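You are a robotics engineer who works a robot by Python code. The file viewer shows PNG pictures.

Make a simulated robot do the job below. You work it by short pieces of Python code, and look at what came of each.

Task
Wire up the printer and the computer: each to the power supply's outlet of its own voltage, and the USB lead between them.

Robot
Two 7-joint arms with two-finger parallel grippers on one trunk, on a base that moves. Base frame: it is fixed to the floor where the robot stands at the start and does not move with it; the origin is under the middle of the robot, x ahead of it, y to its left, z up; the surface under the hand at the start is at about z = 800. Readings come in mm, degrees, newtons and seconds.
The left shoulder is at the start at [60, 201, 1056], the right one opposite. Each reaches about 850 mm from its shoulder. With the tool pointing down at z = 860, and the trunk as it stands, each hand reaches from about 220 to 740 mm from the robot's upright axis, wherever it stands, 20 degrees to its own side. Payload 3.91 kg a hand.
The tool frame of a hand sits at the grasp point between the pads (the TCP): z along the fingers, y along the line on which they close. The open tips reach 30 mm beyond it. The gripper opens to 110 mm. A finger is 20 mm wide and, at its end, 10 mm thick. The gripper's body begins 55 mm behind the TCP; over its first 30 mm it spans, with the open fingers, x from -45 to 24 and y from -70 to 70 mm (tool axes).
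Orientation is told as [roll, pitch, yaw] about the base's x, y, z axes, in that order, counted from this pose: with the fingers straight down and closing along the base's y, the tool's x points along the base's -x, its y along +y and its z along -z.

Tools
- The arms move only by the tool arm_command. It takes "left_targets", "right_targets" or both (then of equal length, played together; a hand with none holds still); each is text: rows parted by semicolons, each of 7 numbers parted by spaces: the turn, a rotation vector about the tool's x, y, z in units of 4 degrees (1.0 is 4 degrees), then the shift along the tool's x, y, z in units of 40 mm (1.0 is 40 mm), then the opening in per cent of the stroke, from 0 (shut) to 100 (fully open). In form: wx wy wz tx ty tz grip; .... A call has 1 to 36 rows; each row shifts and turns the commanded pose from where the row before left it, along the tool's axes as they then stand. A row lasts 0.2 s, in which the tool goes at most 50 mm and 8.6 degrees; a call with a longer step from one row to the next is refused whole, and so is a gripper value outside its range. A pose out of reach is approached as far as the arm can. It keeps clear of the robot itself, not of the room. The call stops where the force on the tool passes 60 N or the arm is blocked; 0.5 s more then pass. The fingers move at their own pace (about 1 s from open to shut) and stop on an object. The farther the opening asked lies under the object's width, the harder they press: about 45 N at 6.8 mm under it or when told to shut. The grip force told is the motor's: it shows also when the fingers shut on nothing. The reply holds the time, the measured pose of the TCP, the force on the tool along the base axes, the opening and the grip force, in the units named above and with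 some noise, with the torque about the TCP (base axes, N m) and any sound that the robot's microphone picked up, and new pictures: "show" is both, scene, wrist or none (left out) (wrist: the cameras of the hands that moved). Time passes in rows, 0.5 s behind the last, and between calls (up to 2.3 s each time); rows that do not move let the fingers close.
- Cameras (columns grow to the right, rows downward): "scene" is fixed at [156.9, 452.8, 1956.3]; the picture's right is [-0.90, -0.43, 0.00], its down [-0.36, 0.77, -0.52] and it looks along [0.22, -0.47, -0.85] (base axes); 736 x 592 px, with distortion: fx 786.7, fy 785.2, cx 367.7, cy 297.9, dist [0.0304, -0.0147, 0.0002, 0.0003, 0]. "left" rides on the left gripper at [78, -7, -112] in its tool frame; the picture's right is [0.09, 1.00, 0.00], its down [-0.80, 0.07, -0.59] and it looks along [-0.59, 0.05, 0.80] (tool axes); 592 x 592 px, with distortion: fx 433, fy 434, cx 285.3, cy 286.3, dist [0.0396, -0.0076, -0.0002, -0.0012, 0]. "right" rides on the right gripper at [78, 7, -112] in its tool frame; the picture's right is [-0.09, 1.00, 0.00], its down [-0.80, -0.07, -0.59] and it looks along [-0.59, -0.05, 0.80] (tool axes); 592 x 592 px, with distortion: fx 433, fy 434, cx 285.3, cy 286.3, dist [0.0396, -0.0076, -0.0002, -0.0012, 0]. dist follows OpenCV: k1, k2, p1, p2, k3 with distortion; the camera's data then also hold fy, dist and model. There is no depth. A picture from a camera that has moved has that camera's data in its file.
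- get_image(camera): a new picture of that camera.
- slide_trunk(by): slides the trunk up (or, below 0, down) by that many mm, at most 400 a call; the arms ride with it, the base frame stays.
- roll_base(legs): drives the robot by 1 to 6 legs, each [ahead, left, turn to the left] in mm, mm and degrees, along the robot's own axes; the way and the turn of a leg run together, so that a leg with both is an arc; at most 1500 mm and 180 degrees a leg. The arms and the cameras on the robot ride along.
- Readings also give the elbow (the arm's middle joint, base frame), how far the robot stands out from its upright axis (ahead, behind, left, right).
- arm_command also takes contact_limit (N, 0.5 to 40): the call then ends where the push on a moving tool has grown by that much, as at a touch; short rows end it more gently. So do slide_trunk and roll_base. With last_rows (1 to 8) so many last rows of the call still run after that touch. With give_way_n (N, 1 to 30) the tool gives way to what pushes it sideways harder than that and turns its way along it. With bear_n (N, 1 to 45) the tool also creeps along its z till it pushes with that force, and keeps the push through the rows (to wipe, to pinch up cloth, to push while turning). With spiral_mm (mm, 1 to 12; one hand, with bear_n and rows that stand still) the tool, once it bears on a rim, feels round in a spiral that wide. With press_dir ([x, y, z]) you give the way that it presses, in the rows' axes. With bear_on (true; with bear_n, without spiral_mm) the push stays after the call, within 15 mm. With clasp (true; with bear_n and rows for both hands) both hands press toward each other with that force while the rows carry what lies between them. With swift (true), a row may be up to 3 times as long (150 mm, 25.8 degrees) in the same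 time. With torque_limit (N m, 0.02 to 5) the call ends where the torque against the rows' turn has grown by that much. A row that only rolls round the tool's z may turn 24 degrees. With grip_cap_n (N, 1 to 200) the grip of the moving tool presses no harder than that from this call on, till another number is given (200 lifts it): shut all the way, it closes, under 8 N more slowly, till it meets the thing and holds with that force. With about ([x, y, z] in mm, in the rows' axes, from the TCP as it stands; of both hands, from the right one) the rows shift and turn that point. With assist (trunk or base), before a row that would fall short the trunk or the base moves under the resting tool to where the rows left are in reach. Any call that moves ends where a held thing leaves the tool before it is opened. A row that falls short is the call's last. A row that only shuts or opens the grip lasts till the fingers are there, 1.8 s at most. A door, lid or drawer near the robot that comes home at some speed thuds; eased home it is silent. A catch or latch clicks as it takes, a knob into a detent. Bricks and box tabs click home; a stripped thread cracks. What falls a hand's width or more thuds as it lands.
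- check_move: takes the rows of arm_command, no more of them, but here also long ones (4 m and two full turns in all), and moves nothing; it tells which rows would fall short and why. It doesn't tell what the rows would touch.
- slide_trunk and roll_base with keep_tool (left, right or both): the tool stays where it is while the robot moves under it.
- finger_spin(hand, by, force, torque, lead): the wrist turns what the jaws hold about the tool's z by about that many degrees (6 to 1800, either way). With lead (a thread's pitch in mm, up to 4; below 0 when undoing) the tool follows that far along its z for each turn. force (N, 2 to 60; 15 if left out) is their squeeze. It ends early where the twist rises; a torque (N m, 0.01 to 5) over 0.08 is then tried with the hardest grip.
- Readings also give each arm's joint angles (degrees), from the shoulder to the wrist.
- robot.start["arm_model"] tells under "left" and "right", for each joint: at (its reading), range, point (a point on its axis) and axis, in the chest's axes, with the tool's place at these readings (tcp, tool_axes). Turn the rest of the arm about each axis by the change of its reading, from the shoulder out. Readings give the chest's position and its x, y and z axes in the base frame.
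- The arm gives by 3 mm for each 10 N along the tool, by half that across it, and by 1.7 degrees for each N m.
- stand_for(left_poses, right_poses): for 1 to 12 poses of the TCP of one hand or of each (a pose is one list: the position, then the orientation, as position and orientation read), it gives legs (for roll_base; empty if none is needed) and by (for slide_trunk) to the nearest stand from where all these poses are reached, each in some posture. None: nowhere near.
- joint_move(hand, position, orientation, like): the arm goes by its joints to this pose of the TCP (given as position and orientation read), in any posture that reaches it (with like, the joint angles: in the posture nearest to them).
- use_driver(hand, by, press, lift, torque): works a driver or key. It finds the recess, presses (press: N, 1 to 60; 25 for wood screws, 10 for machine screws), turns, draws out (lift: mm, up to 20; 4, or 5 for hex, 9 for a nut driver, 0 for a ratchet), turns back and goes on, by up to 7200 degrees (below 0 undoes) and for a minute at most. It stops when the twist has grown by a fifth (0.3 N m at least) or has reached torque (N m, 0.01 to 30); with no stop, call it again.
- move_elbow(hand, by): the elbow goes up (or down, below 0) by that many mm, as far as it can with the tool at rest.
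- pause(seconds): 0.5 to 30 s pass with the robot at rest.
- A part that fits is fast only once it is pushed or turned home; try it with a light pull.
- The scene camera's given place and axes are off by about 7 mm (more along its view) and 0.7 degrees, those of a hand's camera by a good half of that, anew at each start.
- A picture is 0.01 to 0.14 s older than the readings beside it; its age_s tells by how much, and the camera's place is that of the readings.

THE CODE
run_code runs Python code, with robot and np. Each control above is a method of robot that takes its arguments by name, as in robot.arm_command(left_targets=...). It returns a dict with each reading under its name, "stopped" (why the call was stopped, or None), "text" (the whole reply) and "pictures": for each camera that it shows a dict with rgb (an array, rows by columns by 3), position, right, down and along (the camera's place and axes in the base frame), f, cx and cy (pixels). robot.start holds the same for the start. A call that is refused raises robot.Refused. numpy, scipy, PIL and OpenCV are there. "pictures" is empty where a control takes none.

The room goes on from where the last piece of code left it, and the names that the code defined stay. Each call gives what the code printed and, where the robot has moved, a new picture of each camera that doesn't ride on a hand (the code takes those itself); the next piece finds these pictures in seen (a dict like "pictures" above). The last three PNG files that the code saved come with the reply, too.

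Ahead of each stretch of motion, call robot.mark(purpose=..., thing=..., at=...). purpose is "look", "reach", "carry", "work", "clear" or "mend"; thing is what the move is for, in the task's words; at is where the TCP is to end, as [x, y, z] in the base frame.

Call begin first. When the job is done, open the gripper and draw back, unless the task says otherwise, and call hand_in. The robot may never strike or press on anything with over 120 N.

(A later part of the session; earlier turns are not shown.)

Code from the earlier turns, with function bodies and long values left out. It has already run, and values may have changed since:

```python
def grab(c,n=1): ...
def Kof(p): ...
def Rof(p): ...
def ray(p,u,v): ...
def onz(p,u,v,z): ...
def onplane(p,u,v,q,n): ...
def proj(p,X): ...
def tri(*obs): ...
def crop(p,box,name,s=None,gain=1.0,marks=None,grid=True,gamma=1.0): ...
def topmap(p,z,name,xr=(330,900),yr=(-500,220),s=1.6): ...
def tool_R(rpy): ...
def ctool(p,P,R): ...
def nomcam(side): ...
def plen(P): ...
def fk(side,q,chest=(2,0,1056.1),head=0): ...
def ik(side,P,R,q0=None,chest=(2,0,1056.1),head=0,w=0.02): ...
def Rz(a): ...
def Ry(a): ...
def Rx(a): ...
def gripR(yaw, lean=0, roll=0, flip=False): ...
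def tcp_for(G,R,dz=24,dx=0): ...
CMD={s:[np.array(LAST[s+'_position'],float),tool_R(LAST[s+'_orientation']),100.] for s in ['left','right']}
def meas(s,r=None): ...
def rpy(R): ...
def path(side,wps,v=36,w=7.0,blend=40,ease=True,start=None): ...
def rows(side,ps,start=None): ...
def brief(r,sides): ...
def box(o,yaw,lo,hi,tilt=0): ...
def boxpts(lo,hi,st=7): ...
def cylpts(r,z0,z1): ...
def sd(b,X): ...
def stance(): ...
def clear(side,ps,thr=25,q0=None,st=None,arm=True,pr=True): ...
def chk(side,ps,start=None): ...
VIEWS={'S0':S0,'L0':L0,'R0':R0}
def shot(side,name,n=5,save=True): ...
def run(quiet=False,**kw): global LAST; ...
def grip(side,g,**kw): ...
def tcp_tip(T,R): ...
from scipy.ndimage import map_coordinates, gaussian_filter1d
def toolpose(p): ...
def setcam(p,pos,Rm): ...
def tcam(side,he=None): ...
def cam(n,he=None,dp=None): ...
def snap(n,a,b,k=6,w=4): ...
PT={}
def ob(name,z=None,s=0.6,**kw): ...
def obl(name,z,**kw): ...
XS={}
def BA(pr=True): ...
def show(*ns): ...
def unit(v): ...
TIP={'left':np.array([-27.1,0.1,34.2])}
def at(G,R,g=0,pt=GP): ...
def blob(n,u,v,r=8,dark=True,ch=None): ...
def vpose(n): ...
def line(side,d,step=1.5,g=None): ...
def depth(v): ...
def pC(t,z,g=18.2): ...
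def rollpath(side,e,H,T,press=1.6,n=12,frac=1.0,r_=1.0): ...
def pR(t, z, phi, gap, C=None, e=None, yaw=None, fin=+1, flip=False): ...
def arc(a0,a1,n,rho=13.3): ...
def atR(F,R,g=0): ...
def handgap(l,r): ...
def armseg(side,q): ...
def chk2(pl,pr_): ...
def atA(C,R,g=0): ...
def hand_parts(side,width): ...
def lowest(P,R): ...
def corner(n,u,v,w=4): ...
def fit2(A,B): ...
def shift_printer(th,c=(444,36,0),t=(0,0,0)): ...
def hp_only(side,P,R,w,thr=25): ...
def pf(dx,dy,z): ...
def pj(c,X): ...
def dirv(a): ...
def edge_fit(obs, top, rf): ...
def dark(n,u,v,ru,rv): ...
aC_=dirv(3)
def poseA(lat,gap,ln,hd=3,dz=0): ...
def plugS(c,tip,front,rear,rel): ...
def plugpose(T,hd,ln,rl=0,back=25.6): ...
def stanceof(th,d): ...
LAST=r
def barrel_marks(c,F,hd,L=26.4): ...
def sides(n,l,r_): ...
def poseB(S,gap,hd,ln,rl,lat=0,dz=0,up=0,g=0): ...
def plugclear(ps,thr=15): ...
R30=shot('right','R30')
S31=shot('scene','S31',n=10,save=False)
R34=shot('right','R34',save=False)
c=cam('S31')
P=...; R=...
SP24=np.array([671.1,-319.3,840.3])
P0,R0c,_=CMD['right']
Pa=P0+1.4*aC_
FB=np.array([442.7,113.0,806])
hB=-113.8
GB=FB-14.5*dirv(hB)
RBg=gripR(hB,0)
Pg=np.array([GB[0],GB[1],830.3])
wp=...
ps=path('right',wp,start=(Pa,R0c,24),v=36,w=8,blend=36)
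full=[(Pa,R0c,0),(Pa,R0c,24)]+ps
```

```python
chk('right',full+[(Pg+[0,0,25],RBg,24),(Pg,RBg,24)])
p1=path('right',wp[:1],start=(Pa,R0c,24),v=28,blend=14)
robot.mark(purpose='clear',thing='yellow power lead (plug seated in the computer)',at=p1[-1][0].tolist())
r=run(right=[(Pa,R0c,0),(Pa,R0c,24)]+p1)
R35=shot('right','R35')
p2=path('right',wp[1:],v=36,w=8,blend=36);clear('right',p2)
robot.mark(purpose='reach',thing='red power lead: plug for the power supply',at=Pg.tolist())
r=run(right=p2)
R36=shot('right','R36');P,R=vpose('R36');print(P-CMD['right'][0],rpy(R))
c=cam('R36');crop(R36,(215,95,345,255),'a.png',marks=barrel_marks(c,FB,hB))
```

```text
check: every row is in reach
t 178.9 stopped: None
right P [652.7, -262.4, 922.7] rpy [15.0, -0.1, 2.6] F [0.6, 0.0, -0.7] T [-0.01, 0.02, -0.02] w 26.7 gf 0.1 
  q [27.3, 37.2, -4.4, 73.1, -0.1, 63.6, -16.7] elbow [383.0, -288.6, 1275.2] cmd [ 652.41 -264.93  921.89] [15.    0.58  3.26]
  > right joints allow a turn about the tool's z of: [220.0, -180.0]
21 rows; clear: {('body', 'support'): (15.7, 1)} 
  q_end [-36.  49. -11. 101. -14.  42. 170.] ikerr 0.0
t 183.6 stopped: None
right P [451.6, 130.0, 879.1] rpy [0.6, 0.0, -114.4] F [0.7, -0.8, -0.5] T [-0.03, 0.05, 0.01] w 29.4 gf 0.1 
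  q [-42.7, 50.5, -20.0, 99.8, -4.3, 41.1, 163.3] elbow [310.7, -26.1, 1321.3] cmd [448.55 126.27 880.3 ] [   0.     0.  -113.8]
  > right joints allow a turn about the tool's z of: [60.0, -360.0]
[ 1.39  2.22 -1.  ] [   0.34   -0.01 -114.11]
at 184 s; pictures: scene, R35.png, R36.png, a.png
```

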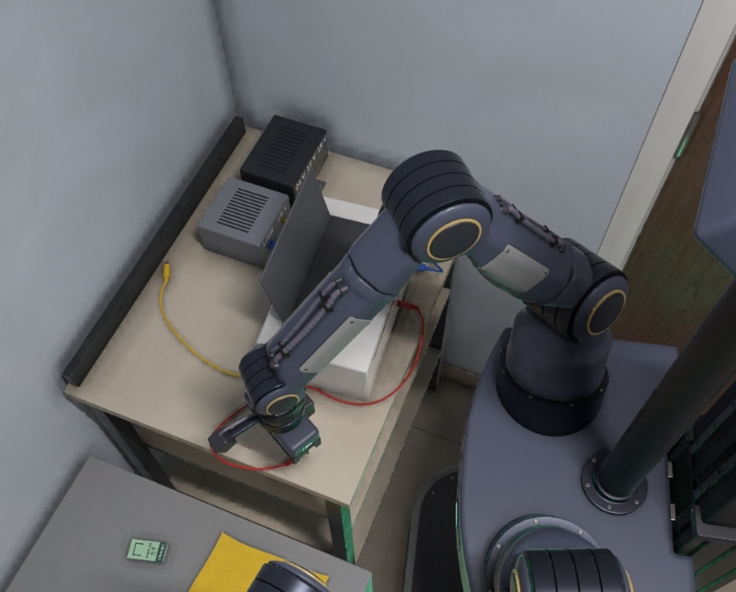

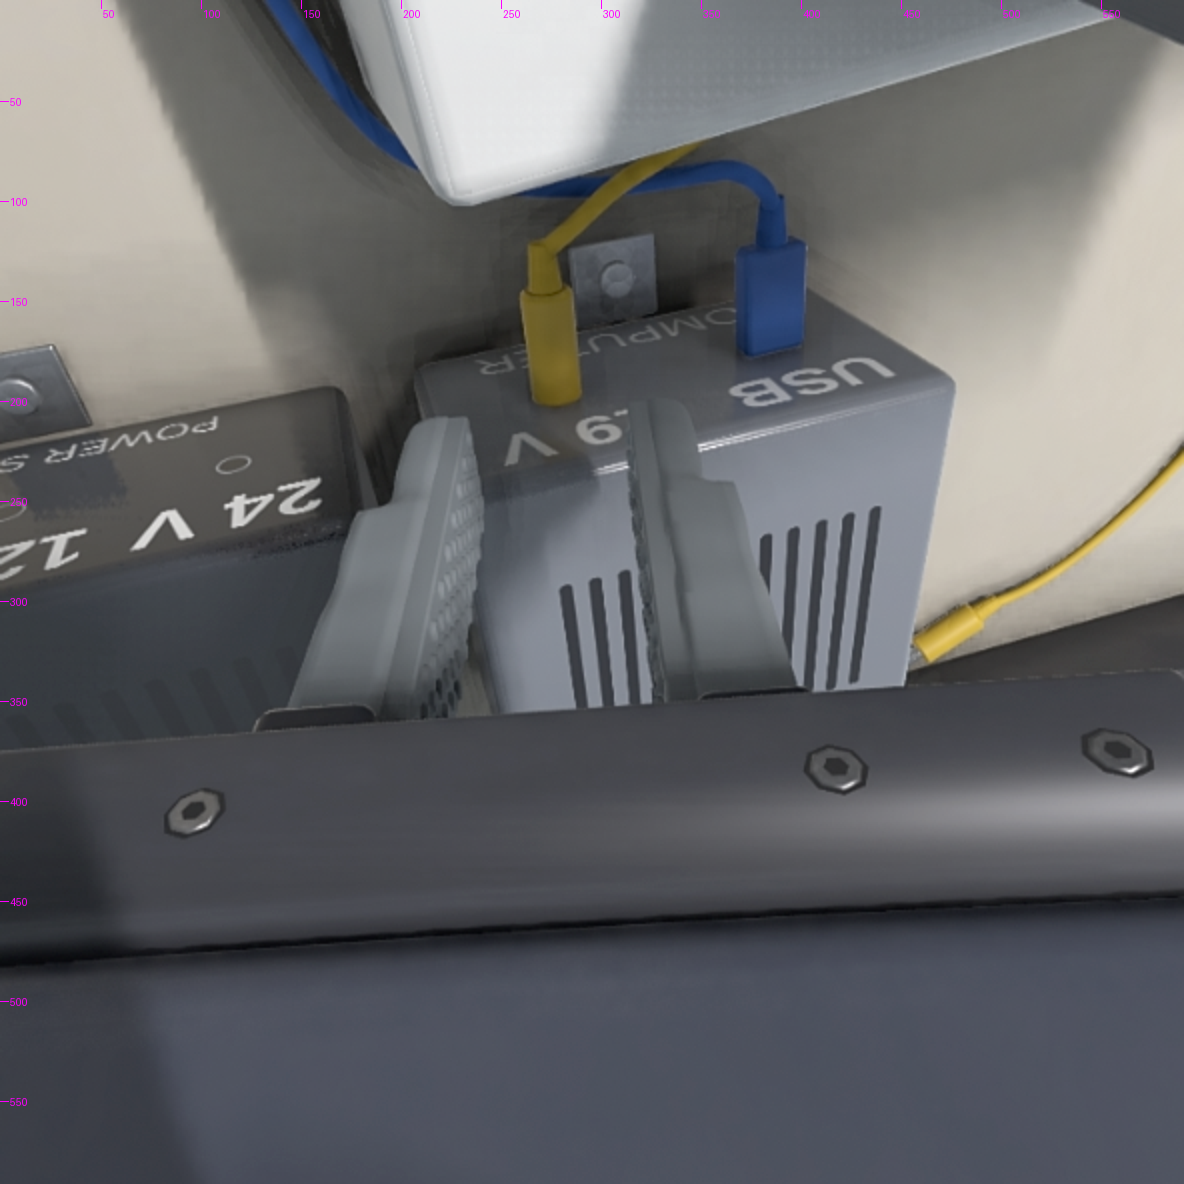

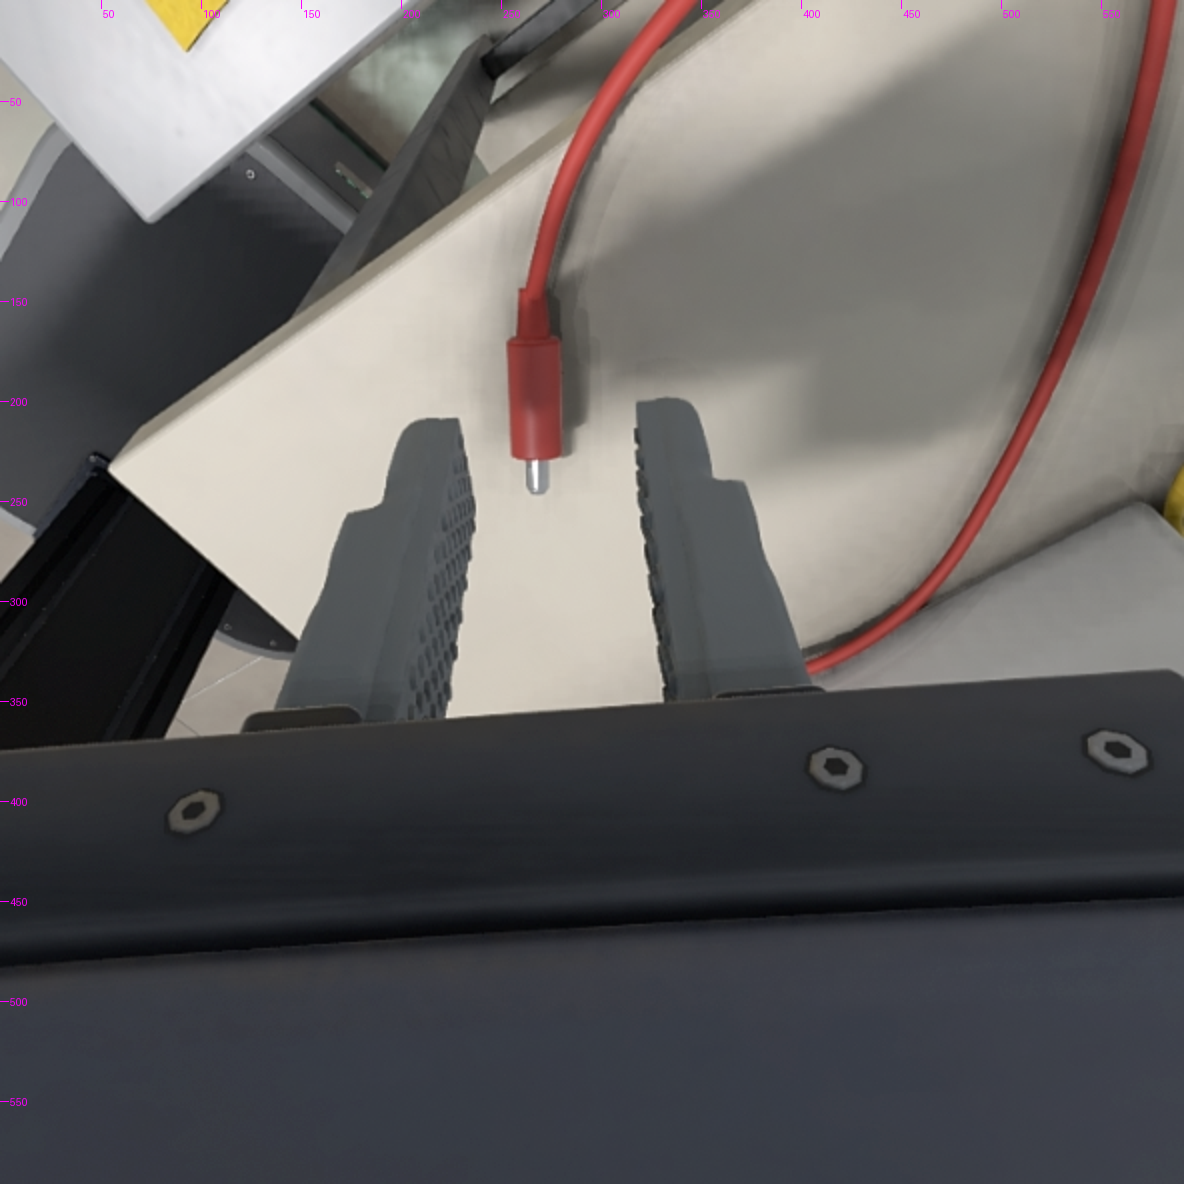

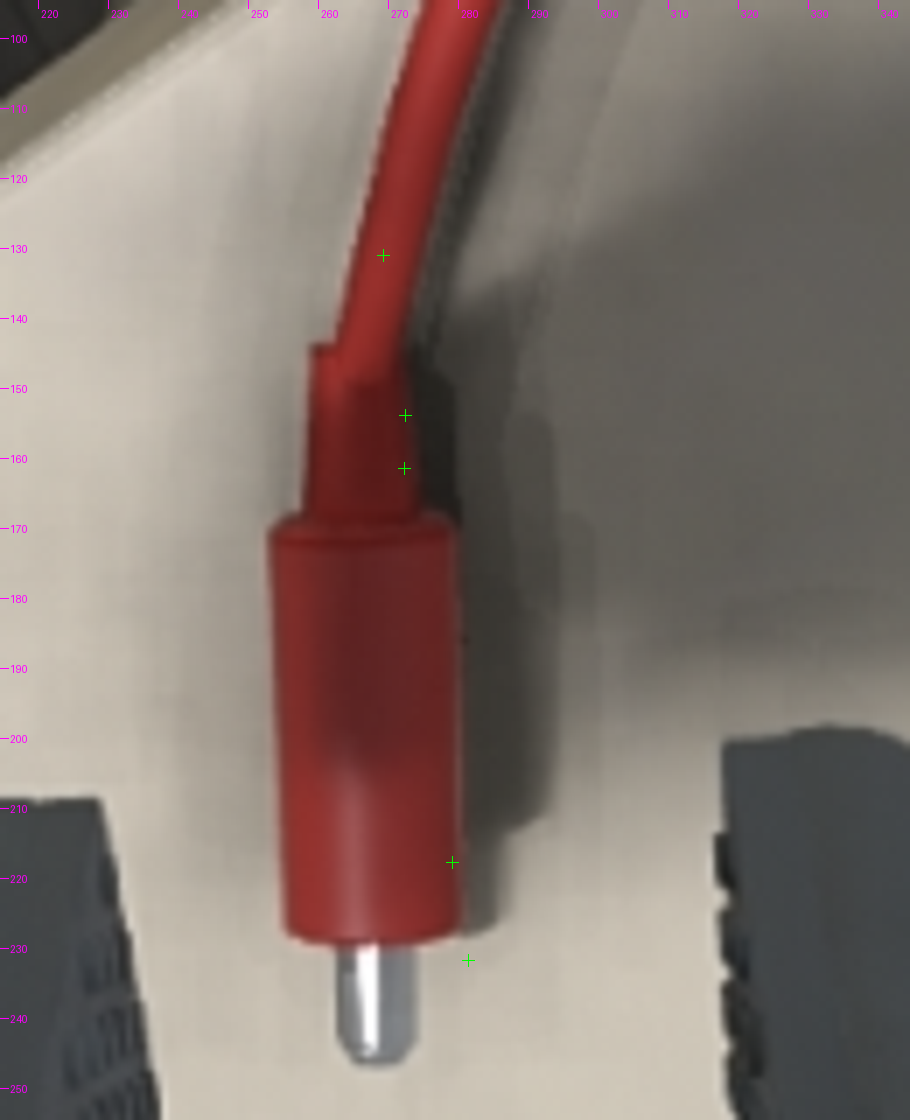

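```python
c=cam('R36');cs=cam('S31')
pp={}
for nm,a,b in [('tip',(268.3,245.5),(307.8,446.3)),('front',(267.9,227),(303.05,449.9)),('rear',(266.3,170.5),(290,460.6)),('rel',(265.7,144),(285.1,464.7))]:
    t=tri((c,*a),(cs,*b));pp[nm]=t[0];print(nm,t)
for a,b in [('tip','rel'),('front','rear')]:
    d=pp[a]-pp[b];print(a,b,np.linalg.norm(d).round(1),'head',np.degrees(np.arctan2(d[1],d[0])).round(1),'pitch',np.degrees(np.arcsin(d[2]/np.linalg.norm(d))).round(1))
S32=shot('scene','S32',n=8,save=False);crop(S32,(270,425,330,485),'b.png')
crop(R36,(240,130,305,255),'a.png',gamma=0.7)
```

```text
tip (array([434.81, 109.67, 824.23]), [0.4, 0.4])
front (array([439.02, 117.23, 822.92]), [0.6, 0.6])
rear (array([450.35, 138.14, 817.44]), [1.2, 1.2])
rel (array([454.98, 145.99, 813.03]), [0.9, 0.9])
tip rel 43.0 head -119.0 pitch 15.1
front rear 24.4 head -118.4 pitch 13.0
at 184 s; pictures: b.png, a.png
```

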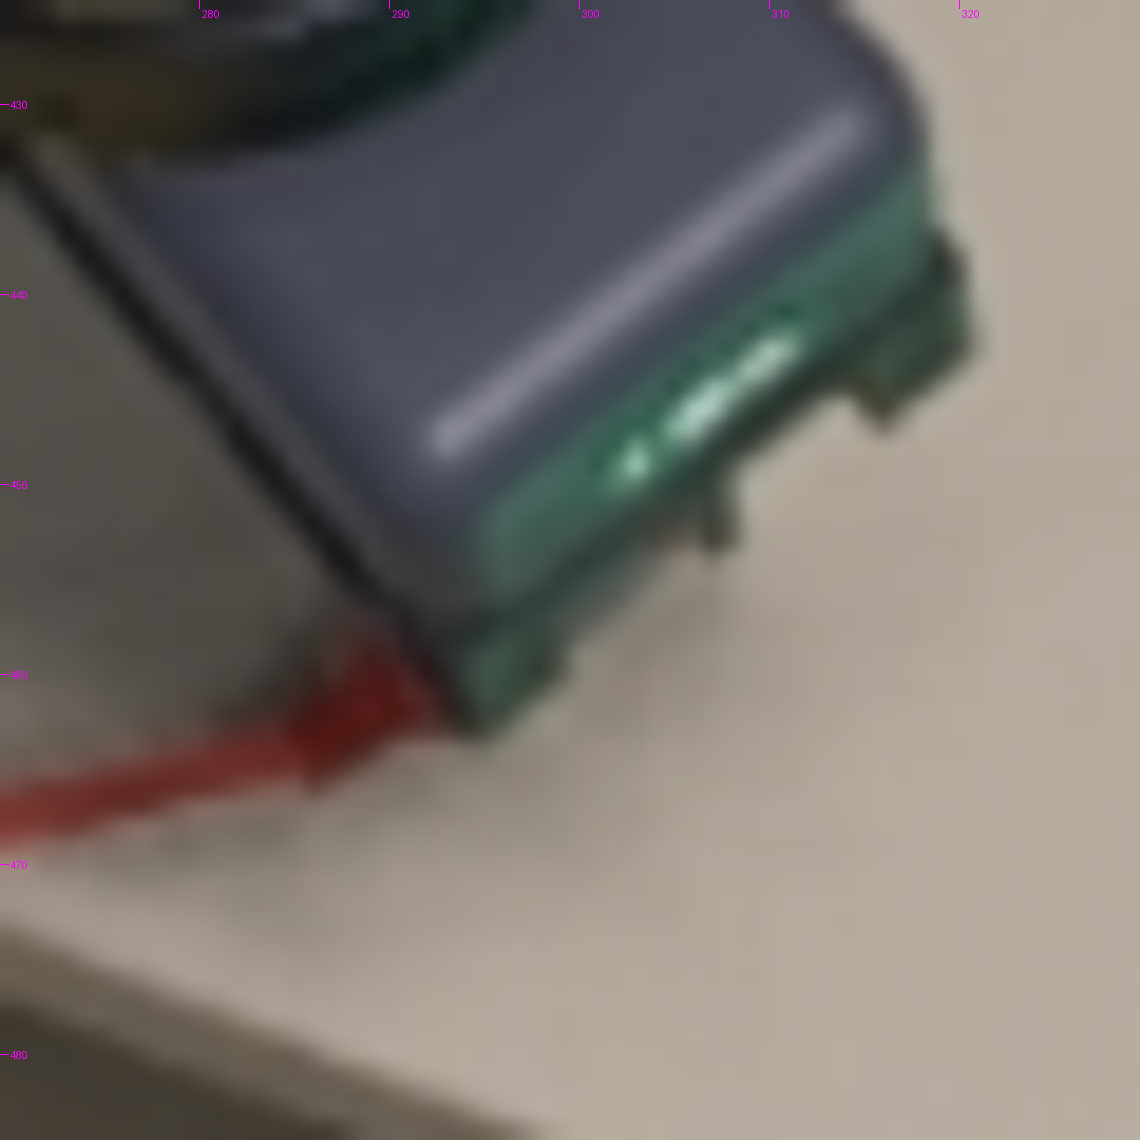

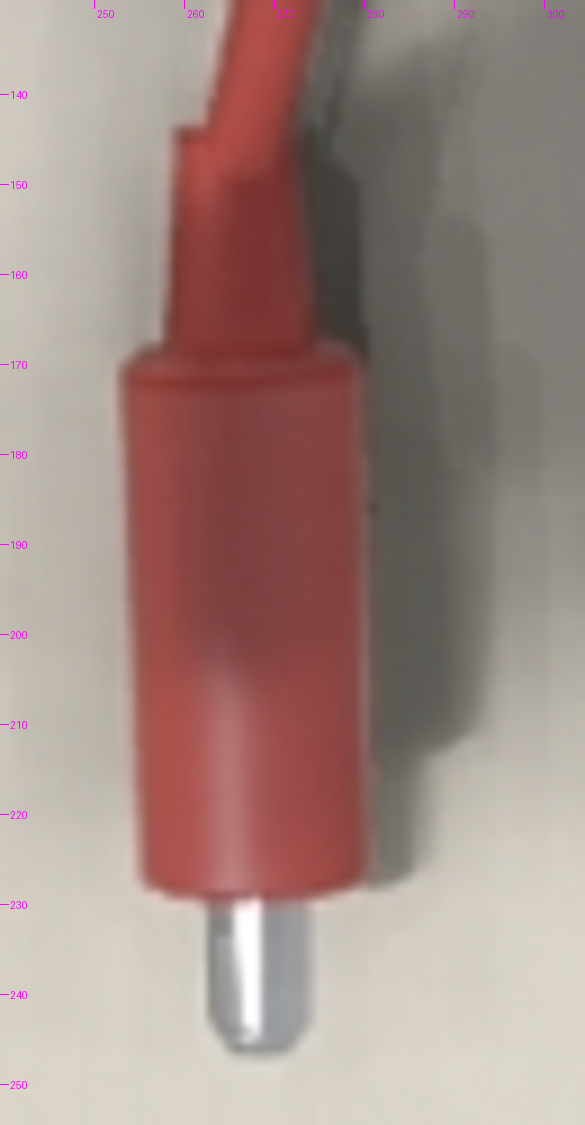

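```python
L28=shot('left','L28',n=6);cl=cam('L28');print(pj(cl,pp['front']))
def width_depth(n,l,r_,D=11.7,k=5):
    c=cam(n);A=snap(n,*l,k=k,w=2.5);B=snap(n,*r_,k=k,w=2.5);o=[]
    for a,b in zip(A,B):
        C,da=ray(c,*a);_,db=ray(c,*b);da=unit(da);db=unit(db);ang=np.arccos(da@db);o.append(C+unit(da+db)*D/2/np.sin(ang/2))
    return np.array(o)
print(width_depth('R36',((253.3,177),(255.2,222)),((279.7,177),(280.2,222))))
print(width_depth('R28',((352,140),(352,185)),((379.5,140),(377.7,185))))
c=cam('R36')
for zr,zf in [(806,806),(806.3,812.7),(812,818),(817,823)]:
    a=onz(c,266.3,170.5,zr);b=onz(c,267.9,227,zf);print(zr,zf,a,b,np.linalg.norm(a-b).round(1),pj(cs,a),pj(cs,b))
```

```text
[-169.82   40.06]
[[446.93 131.34 808.46]
 [445.6  128.48 813.12]
 [443.38 124.44 814.48]
 [440.71 119.78 814.54]
 [436.58 113.16 810.45]]
[[752.04 -44.7  809.84]
 [759.72 -47.7  801.15]
 [764.02 -50.55 801.05]
 [764.15 -52.82 809.96]
 [767.82 -55.56 811.33]]
806 806 [447.86 133.07 806.  ] [434.09 108.75 806.  ] 27.9 [293.97 460.2 ] [309.39 449.99]
806.3 812.7 [447.93 133.17 806.3 ] [436.08 111.87 812.7 ] 25.2 [293.88 460.17] [306.97 449.67]
812 818 [449.19 135.07 812.  ] [437.66 114.34 818.  ] 24.5 [292.22 459.62] [305.04 449.4 ]
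817 823 [450.3  136.74 817.  ] [439.14 116.67 823.  ] 23.7 [290.76 459.13] [303.2  449.16]
at 184 s; pictures: L28.png
```

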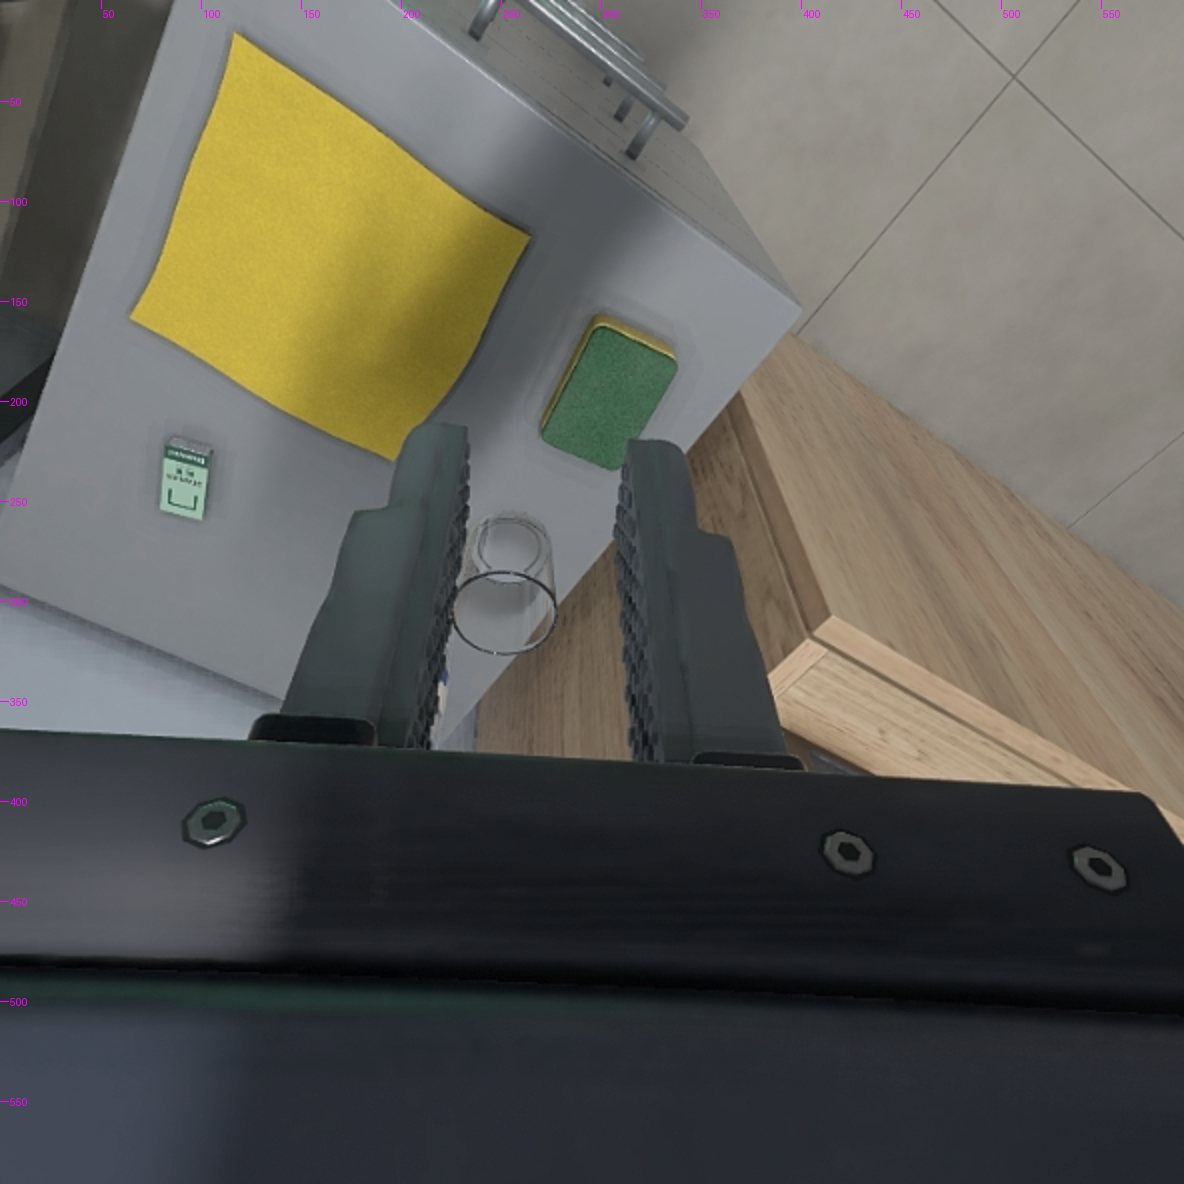

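```python
c=cam('R36');print('tabFL',XS['tabFL'],pj(c,XS['tabFL']),onz(c,54,233.5,800),'scene',pj(cs,XS['tabFL']),PT['tabFL'])
print(XS['tableL'],XS['tableF'])
e=snap('R36',(75,220),(270,86));print([ (lambda X,t:round(float(-np.sin(t)*X[0]+np.cos(t)*X[1]-XS['tableL'][1]),1))(onz(c,u,v,800),np.radians(XS['tableL'][0])) for u,v in e])
# lead centre line: for points in R36 find the height at which the ray meets the red line in the scene picture
im=VIEWS['S31']['rgb'].astype(float);red_=im[...,0]-im[...,1:].mean(2)
for uv in [(266.3,170.5),(265.7,150),(268,135),(272,115),(279,92),(290,68),(305,43),(325,17),(580,10),(560,90),(535,165),(500,240),(465,292),(420,328)]:
    zs=np.arange(796,850,.5);Q=np.array([pj(cs,onz(c,*uv,z)) for z in zs]);val=map_coordinates(red_,[Q[:,1],Q[:,0]],order=1);w=np.clip(val-val.max()*.6,0,None)
    print(uv,'z',(w@zs/w.sum()).round(1),'span',zs[w>0][[0,-1]],val.max().round(),onz(c,*uv,w@zs/w.sum())[:2])
```

```text
tabFL [342.6  157.76 800.04] [ 53.38 226.47] [339.84 154.85 800.  ] scene [349.31 504.97] {'L10': (27, 61, 1.5), 'S12': (349, 504.5, 1.5)}
[  3.34 137.22 800.  ] [  93.4  -350.6   799.53]
[-2.0, -2.1, -2.1, -2.5, -2.7, -3.4]
(266.3, 170.5) z 813.3 span [802.  824.5] 110.0 [449.48 135.51]
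(265.7, 150) z 811.3 span [803.5 819. ] 96.0 [453.35 142.47]
(268, 135) z 810.7 span [800.5 821.5] 71.0 [457.2  147.06]
(272, 115) z 817.3 span [808.5 826.5] 74.0 [463.51 154.42]
(279, 92) z 818.1 span [809.  827.5] 79.0 [469.97 160.27]
(290, 68) z 817.2 span [807.  827.5] 75.0 [477.26 164.98]
(305, 43) z 815.7 span [804.5 827. ] 74.0 [485.53 168.92]
(325, 17) z 814.3 span [801.5 827.5] 79.0 [495.04 172.1 ]
(580, 10) z 800.3 span [796.  809.5] 55.0 [577.34 125.22]
(560, 90) z 800.1 span [796.  808.5] 54.0 [567.09  99.99]
(535, 165) z 800.4 span [796. 809.] 64.0 [552.54  72.58]
(500, 240) z 802.0 span [796.  812.5] 71.0 [529.65  42.14]
(465, 292) z 804.6 span [797.5 811.5] 66.0 [505.26  20.8 ]
(420, 328) z 813.3 span [809. 818.] 60.0 [476.27  16.67]
at 184 s; pictures: none, as the robot has not moved
```

```python
offR=np.array([1.6,2.0,-0.8])
hB=-118;RBg=gripR(hB,-14);axB=-RBg[:,0]
GB=np.array([437.6,114.2,816.0])-14.3*axB;Pg=GB-RBg@np.array([0,0,21.2]);print(GB,Pg,(Pg+RBg@np.array([10,0,29.4]))[2])
ps=path('right',[(Pg-22*RBg[:,2]-offR,RBg,25),(Pg-offR,RBg,24)],v=13,w=4,blend=9);clear('right',ps);chk('right',ps)
r=run(right=ps+[ps[-1]])
R37=shot('right','R37',n=6,save=False);P,R=vpose('R37');print(P-CMD['right'][0],rpy(R));c=cam('R37')
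F_=np.array([437.6,114.2,816.0]);crop(R37,(205,140,345,320),'a.png',gamma=0.8,marks=[pj(c,F_),pj(c,F_-25.3*axB),pj(c,F_+9.7*axB),pj(c,F_-36*axB)])
```

```text
[444.11 126.45 812.54] [446.52 130.98 833.11] 802.1648729814649
7 rows; clear: {('fing', 'table'): (2.4, 6)} 
  q_end [-42.  63. -21.  90.  -3.  54. 168.] ikerr 0.0
check: every row is in reach
t 185.5 stopped: None
right P [448.1, 133.6, 833.6] rpy [0.5, -13.8, -118.7] F [0.6, 0.1, -0.2] T [0.0, 0.01, 0.02] w 26.6 gf 0.1 
  q [-48.8, 65.9, -31.0, 88.5, 8.9, 54.2, 159.4] elbow [298.6, 56.6, 1267.7] cmd [444.92 128.98 833.91] [   0.  -14. -118.]
  > right joints allow a turn about the tool's z of: [40.0, -360.0]
[ 2.02  2.81 -0.62] [   0.26  -13.88 -118.33]
at 186 s; pictures: scene, a.png
```

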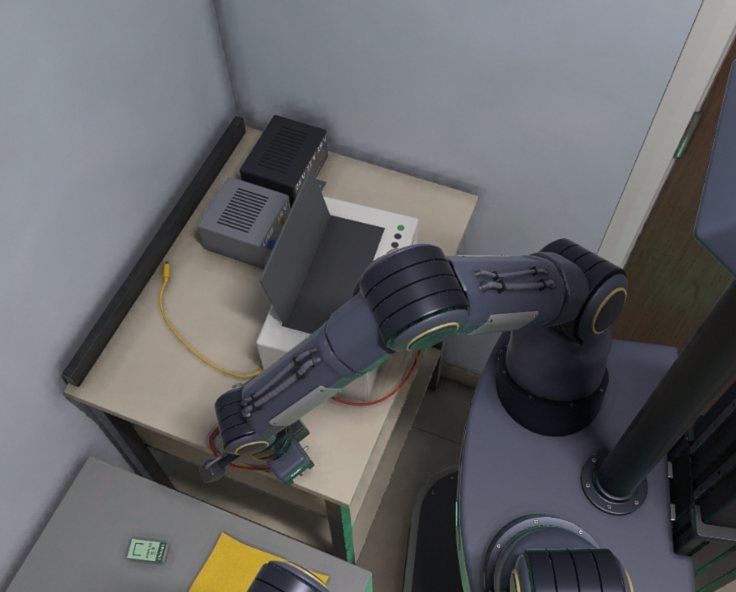

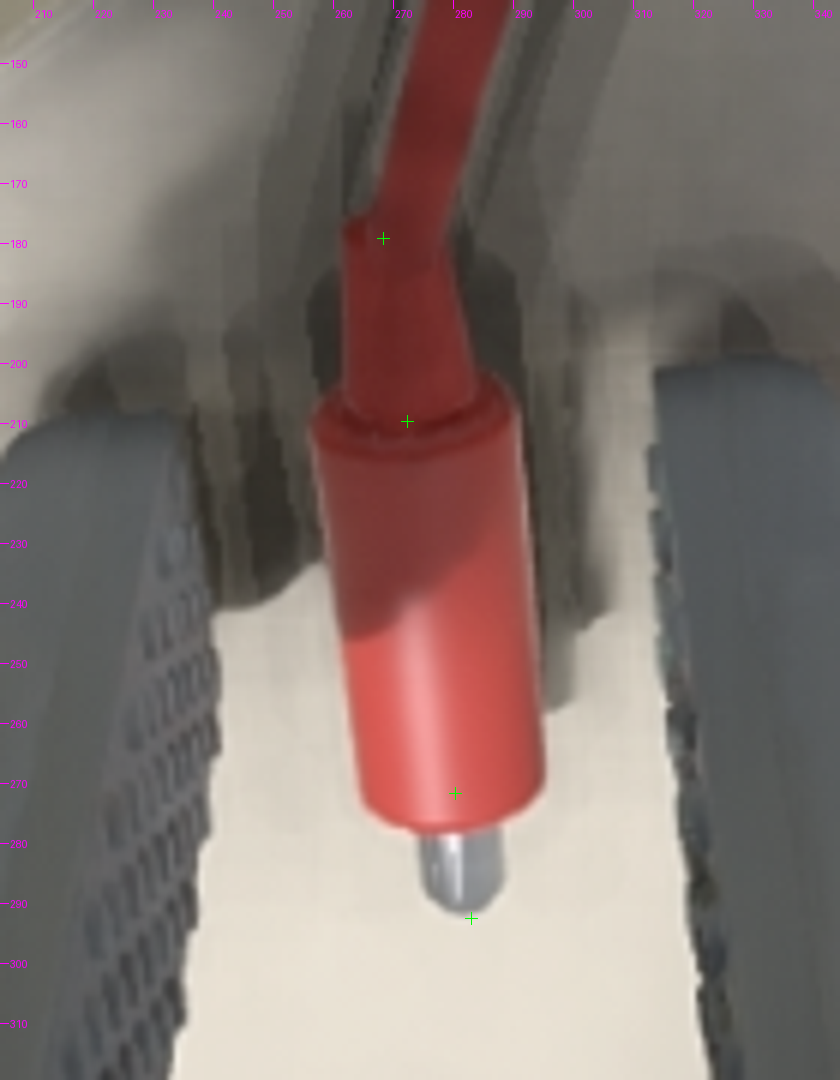

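```python
c6=cam('R36');c7=cam('R37');P,R=vpose('R37')
for nm,a,b in [('tipc',(268.3,241),(281.7,284.8)),('front',(267.9,227),(280.1,270.8)),('rear',(266.3,170.5),(273.6,209.5)),('rel',(265.7,144),(269.5,177.5))]:
    t=tri((c6,*a),(c7,*b));print(nm,t,(R.T@(t[0]-P)).round(1))
r=grip('right',0)
R38=shot('right','R38',n=6,save=False);crop(R38,(205,140,345,320),'a.png',gamma=0.8)
```

```text
tipc (array([433.09, 106.49, 814.87]), [0.0, 0.0]) [-23.6  -0.3  24.8]
front (array([436.26, 112.22, 813.41]), [0.0, 0.0]) [-16.9  -0.2  24.6]
rear (array([447.93, 133.23, 806.43]), [0.0, 0.0]) [ 8.1  0.1 25.7]
rel (array([452.7 , 142.11, 802.09]), [0.2, 0.2]) [18.9  0.1 27.5]
t 186.3 stopped: None
right P [448.3, 133.3, 833.9] rpy [0.5, -13.9, -118.7] F [-0.4, -1.5, -0.2] T [-0.02, 0.01, 0.01] w 10.5 gf 45.0 
  q [-48.8, 65.9, -31.0, 88.5, 8.9, 54.3, 159.4] elbow [298.6, 56.6, 1267.7] cmd [444.92 128.98 833.91] [   0.  -14. -118.]
  > right joints allow a turn about the tool's z of: [40.0, -360.0]
at 186 s; pictures: scene, a.png
```

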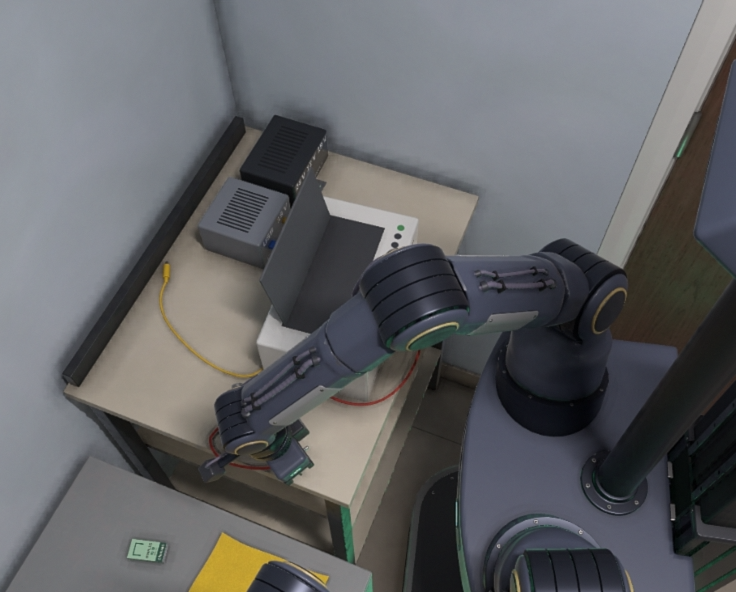

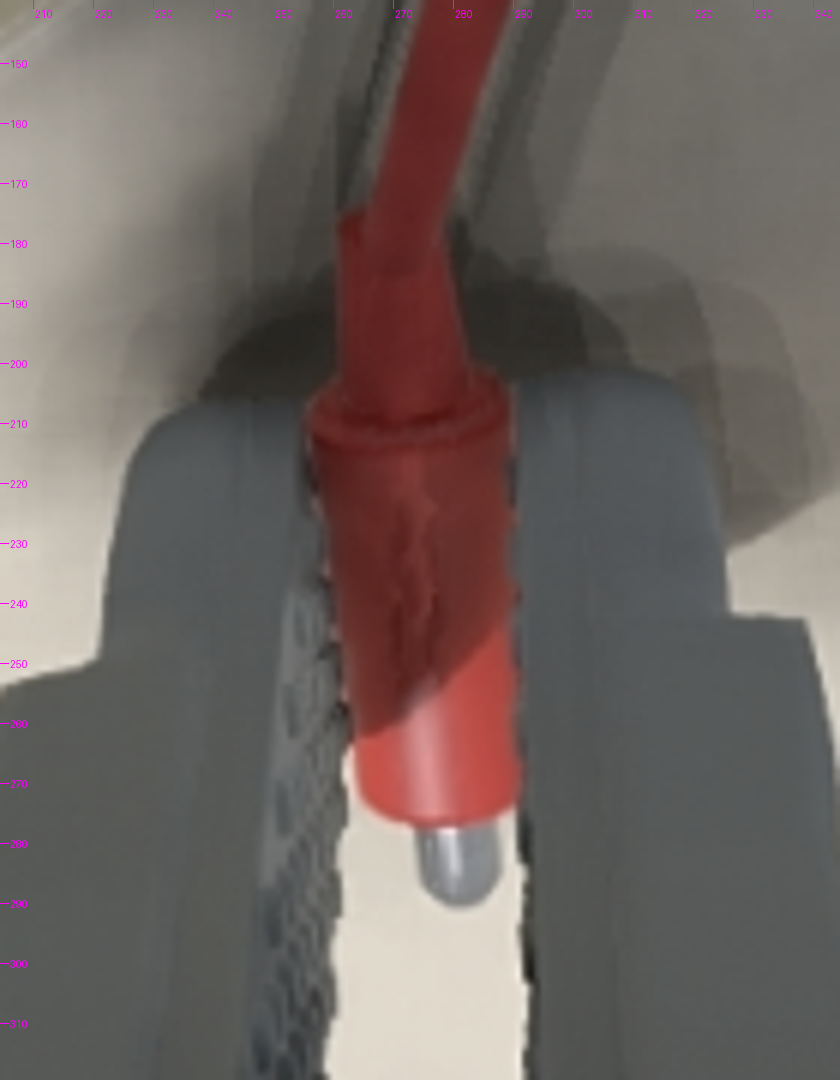

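```python
tc=tcam('right');tipc=np.ravel(onplane(tc,281,283.4,np.array([0,0,24.5]),np.array([0,0,1.])));print(tipc)
AXT=unit(np.array([-1,0,-np.tan(np.radians(2.2))]));TIP['right']=tipc+2.75*AXT;print(TIP['right'])
offR=np.array([-0.5,0.4,0.9]);aP_=dirv(3.2)
P0,R0c,_=CMD['right']
def cmdp(t): return (t[0]-offR,t[1],t[2])
wp=[(P0+[3,4,50],gripR(-115,-11),0),(np.array([442,85,955.]),gripR(-100,-4),0),(np.array([445,-80,985.]),gripR(-70,0),0),(np.array([470,-290,985.]),gripR(-30,0,3),0),(np.array([545,-360,945.]),gripR(-5,1,8),0),cmdp(poseB(SP24,34,3.2,2,10,lat=-4,dz=12)),cmdp(poseB(SP24,14,3.2,2.2,10))]
ps=path('right',wp,v=32,w=7,blend=30);clear('right',[(p,r_,10.6) for p,r_,g in ps]);plugclear(ps);chk('right',ps);print(np.array([p for p,_,_ in ps]).round().tolist())
```

```text
[-22.67  -0.51  24.5 ]
[-25.42  -0.51  24.39]
25 rows; clear: {('fing', 'table'): (18.7, 0), ('fing', 'psu'): (24.3, 24), ('body', 'printer'): (19.1, 24)} 
  q_end [ 21.  45. -29.  73.  14.  60. -33.] ikerr 0.0
plug {'psu': (8.6, 24)}
check: every row is in reach
[[446.0, 130.0, 850.0], [447.0, 131.0, 881.0], [446.0, 117.0, 908.0], [444.0, 99.0, 934.0], [442.0, 78.0, 955.0], [443.0, 48.0, 962.0], [443.0, 16.0, 967.0], [444.0, -14.0, 973.0], [444.0, -45.0, 979.0], [445.0, -76.0, 984.0], [448.0, -107.0, 985.0], [452.0, -138.0, 985.0], [456.0, -170.0, 985.0], [459.0, -201.0, 985.0], [463.0, -232.0, 985.0], [467.0, -264.0, 985.0], [474.0, -292.0, 983.0], [493.0, -312.0, 973.0], [514.0, -331.0, 962.0], [534.0, -350.0, 951.0], [555.0, -356.0, 935.0], [576.0, -347.0, 914.0], [597.0, -338.0, 893.0], [620.0, -329.0, 873.0], [633.0, -326.0, 864.0]]
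at 186 s; pictures: scene
```

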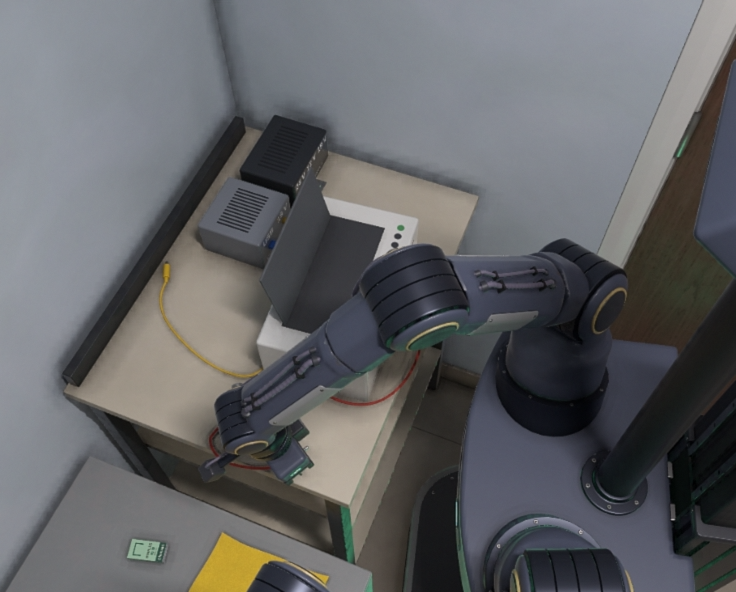

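```python
wp=[(P0+[0,4,45],gripR(-116,-10),0),(np.array([400,85,930.]),gripR(-115,-3),0),(np.array([362,-10,965.]),gripR(-98,0),0),(np.array([372,-180,970.]),gripR(-80,0),0),(np.array([425,-335,965.]),gripR(-45,0,0),0),(np.array([535,-365,925.]),gripR(-8,1,5),0),cmdp(poseB(SP24,34,3.2,2,10,lat=-5,dz=10)),cmdp(poseB(SP24,14,3.2,2.2,10))]
ps=path('right',wp,v=30,w=7,blend=30);clear('right',[(p,r_,10.6) for p,r_,g in ps]);plugclear(ps);chk('right',ps);print(np.array([p for p,_,_ in ps]).round().tolist())
```

```text
30 rows; clear: {('fing', 'table'): (16.7, 0), ('fing', 'printer'): (19.5, 7), ('elbow', 'rwall'): (-29.1, 25), ('fore', 'rwall'): (-9.1, 25), ('body', 'printer'): (19.1, 29), ('fing', 'psu'): (24.3, 29)} 
  q_end [-110.  -61. -110.   73.  -66.   81.   10.] ikerr 0.0
plug {'psu': (8.6, 29)}
check: every row is in reach
[[445.0, 130.0, 848.0], [443.0, 131.0, 877.0], [430.0, 117.0, 896.0], [414.0, 100.0, 914.0], [399.0, 81.0, 931.0], [388.0, 55.0, 941.0], [378.0, 30.0, 950.0], [368.0, 4.0, 960.0], [363.0, -23.0, 965.0], [365.0, -53.0, 966.0], [366.0, -83.0, 967.0], [368.0, -112.0, 968.0], [370.0, -141.0, 969.0], [372.0, -171.0, 970.0], [379.0, -199.0, 969.0], [388.0, -227.0, 968.0], [398.0, -255.0, 968.0], [407.0, -283.0, 967.0], [417.0, -310.0, 966.0], [428.0, -334.0, 964.0], [448.0, -341.0, 957.0], [468.0, -347.0, 949.0], [488.0, -352.0, 942.0], [508.0, -358.0, 935.0], [528.0, -363.0, 927.0], [550.0, -358.0, 915.0], [574.0, -349.0, 900.0], [597.0, -339.0, 885.0], [621.0, -330.0, 871.0], [633.0, -326.0, 864.0]]
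at 186 s; pictures: scene
```

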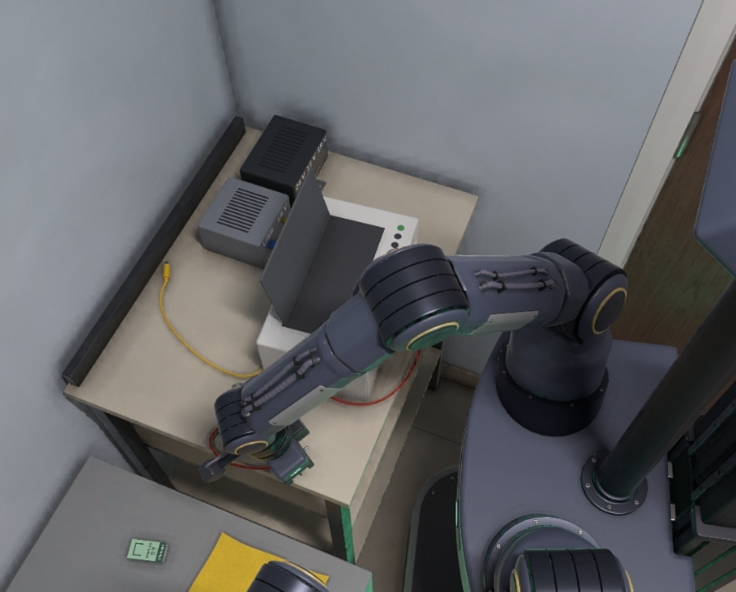

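```python
def trace(side,ps,every=2):
    q=np.array(LAST[side+'_joint angles'],float);ch,hd=stance()
    for i,(P,R,g) in enumerate(ps):
        q,e=ik(side,P,R,q,ch,hd)
        if i%every==0 or i==len(ps)-1: print(i,P.round(),q.round(),fk(side,q,ch,hd)[2][3].round())
wp=[(P0+[0,4,45],gripR(-116,-10),0),(np.array([402,85,925.]),gripR(-115,-3),0),(np.array([368,-5,960.]),gripR(-98,2),0),(np.array([425,-165,968.]),gripR(-72,3,-4),0),(np.array([470,-335,962.]),gripR(-40,3,0),0),(np.array([548,-362,920.]),gripR(-8,2,5),0),cmdp(poseB(SP24,34,3.2,2,10,lat=-5,dz=10)),cmdp(poseB(SP24,14,3.2,2.2,10))]
ps=path('right',wp,v=30,w=7,blend=30);clear('right',[(p,r_,10.6) for p,r_,g in ps]);plugclear(ps,25);trace('right',ps)
```

```text
29 rows; clear: {('fing', 'table'): (16.7, 0), ('fing', 'printer'): (16.0, 7), ('fing', 'psu'): (24.3, 28), ('body', 'printer'): (19.1, 28)} 
  q_end [ 22.  44. -26.  73.  12.  60. -32.] ikerr 0.0
plug {'printer': (16.5, 6), 'psu': (8.6, 28)}
0 [445. 130. 848.] [-49.  63. -31.  91.   9.  54. 158.] [ 296.   46. 1279.]
2 [430. 116. 895.] [-53.  53. -32.  99.   7.  51. 157.] [ 271.    7. 1323.]
4 [400.  78. 927.] [-58.  41. -35. 112.   5.  45. 155.] [ 243.  -50. 1361.]
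6 [380.  27. 947.] [-59.  28. -37. 123.  -2.  42. 147.] [ 228. -118. 1383.]
8 [375. -25. 961.] [-57.  17. -40. 129.  -9.  43. 136.] [ 218. -184. 1388.]
10 [395. -81. 964.] [-48.  11. -43. 129. -13.  47. 118.] [ 219. -218. 1385.]
12 [ 415. -136.  967.] [-40.   8. -46. 126. -15.  50.  98.] [ 218. -237. 1381.]
14 [ 432. -192.  967.] [-31.   7. -49. 122. -15.  52.  77.] [ 220. -246. 1379.]
16 [ 447. -248.  965.] [-22.   8. -51. 118. -14.  52.  54.] [ 226. -249. 1377.]
18 [ 462. -305.  963.] [-11.  11. -51. 112.  -9.  52.  29.] [ 245. -248. 1372.]
20 [ 486. -340.  954.] [  1.  16. -47. 105.  -2.  52.   7.] [ 279. -247. 1361.]
22 [ 518. -352.  936.] [ 10.  22. -40.  98.   4.  53. -11.] [ 315. -252. 1343.]
24 [ 553. -359.  916.] [ 17.  29. -34.  91.   7.  55. -25.] [ 348. -261. 1319.]
26 [ 598. -339.  885.] [ 21.  37. -28.  81.  11.  57. -32.] [ 388. -264. 1284.]
28 [ 633. -326.  864.] [ 22.  44. -26.  73.  12.  60. -32.] [ 415. -261. 1254.]
at 186 s; pictures: none, as the robot has not moved
```

```python
wp=[(P0+[0,4,45],gripR(-116,-10),0),(np.array([400,88,927.]),gripR(-115,-3),0),(np.array([366,-5,965.]),gripR(-98,2),0),(np.array([445,-150,966.]),gripR(-72,4,-4),0),(np.array([490,-335,958.]),gripR(-40,4,0),0)]
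ps=path('right',wp,v=28,w=7,blend=26);clear('right',[(p,r_,10.6) for p,r_,g in ps]);plugclear(ps,25);trace('right',ps,3)
robot.mark(purpose='carry',thing='red power lead: plug to the power supply 24 V outlet',at=poseB(SP24,14,3.2,2.2,10)[0].tolist())
r=run(right=ps)
R39=shot('right','R39');S33=shot('scene','S33')
```

```text
22 rows; clear: {('fing', 'table'): (17.3, 0), ('fing', 'printer'): (17.0, 7)} 
  q_end [  2.  16. -44. 104.  -3.  54.  16.] ikerr 0.0
plug {'printer': (17.7, 19)}
0 [445. 130. 849.] [-49.  63. -31.  91.   9.  54. 158.] [ 296.   46. 1279.]
3 [415. 103. 911.] [-56.  48. -33. 105.   7.  48. 157.] [ 257.  -15. 1341.]
6 [382.  38. 947.] [-59.  30. -37. 121.  -1.  43. 149.] [ 228. -106. 1381.]
9 [382. -35. 965.] [-55.  16. -40. 128. -10.  45. 132.] [ 219. -192. 1388.]
12 [ 422. -109.  966.] [-40.  12. -43. 124. -11.  49. 102.] [ 229. -218. 1382.]
15 [ 454. -185.  964.] [-26.  12. -45. 118. -11.  52.  72.] [ 241. -230. 1378.]
18 [ 473. -267.  961.] [-12.  13. -46. 112.  -8.  53.  42.] [ 255. -240. 1371.]
21 [ 490. -335.  958.] [  2.  16. -44. 104.  -3.  54.  16.] [ 279. -249. 1361.]
t 191.1 stopped: None
right P [489.0, -330.9, 958.7] rpy [0.3, 3.4, -40.6] F [1.2, 0.4, -0.8] T [0.01, -0.02, -0.02] w 10.5 gf 45.2 
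  q [0.7, 15.2, -43.8, 105.2, -3.9, 53.3, 17.5] elbow [270.7, -246.5, 1363.5] cmd [ 490. -335.  958.] [  0.   4. -40.]
  > right joints allow a turn about the tool's z of: [210.0, -200.0]
at 191 s; pictures: scene, R39.png, S33.png
```

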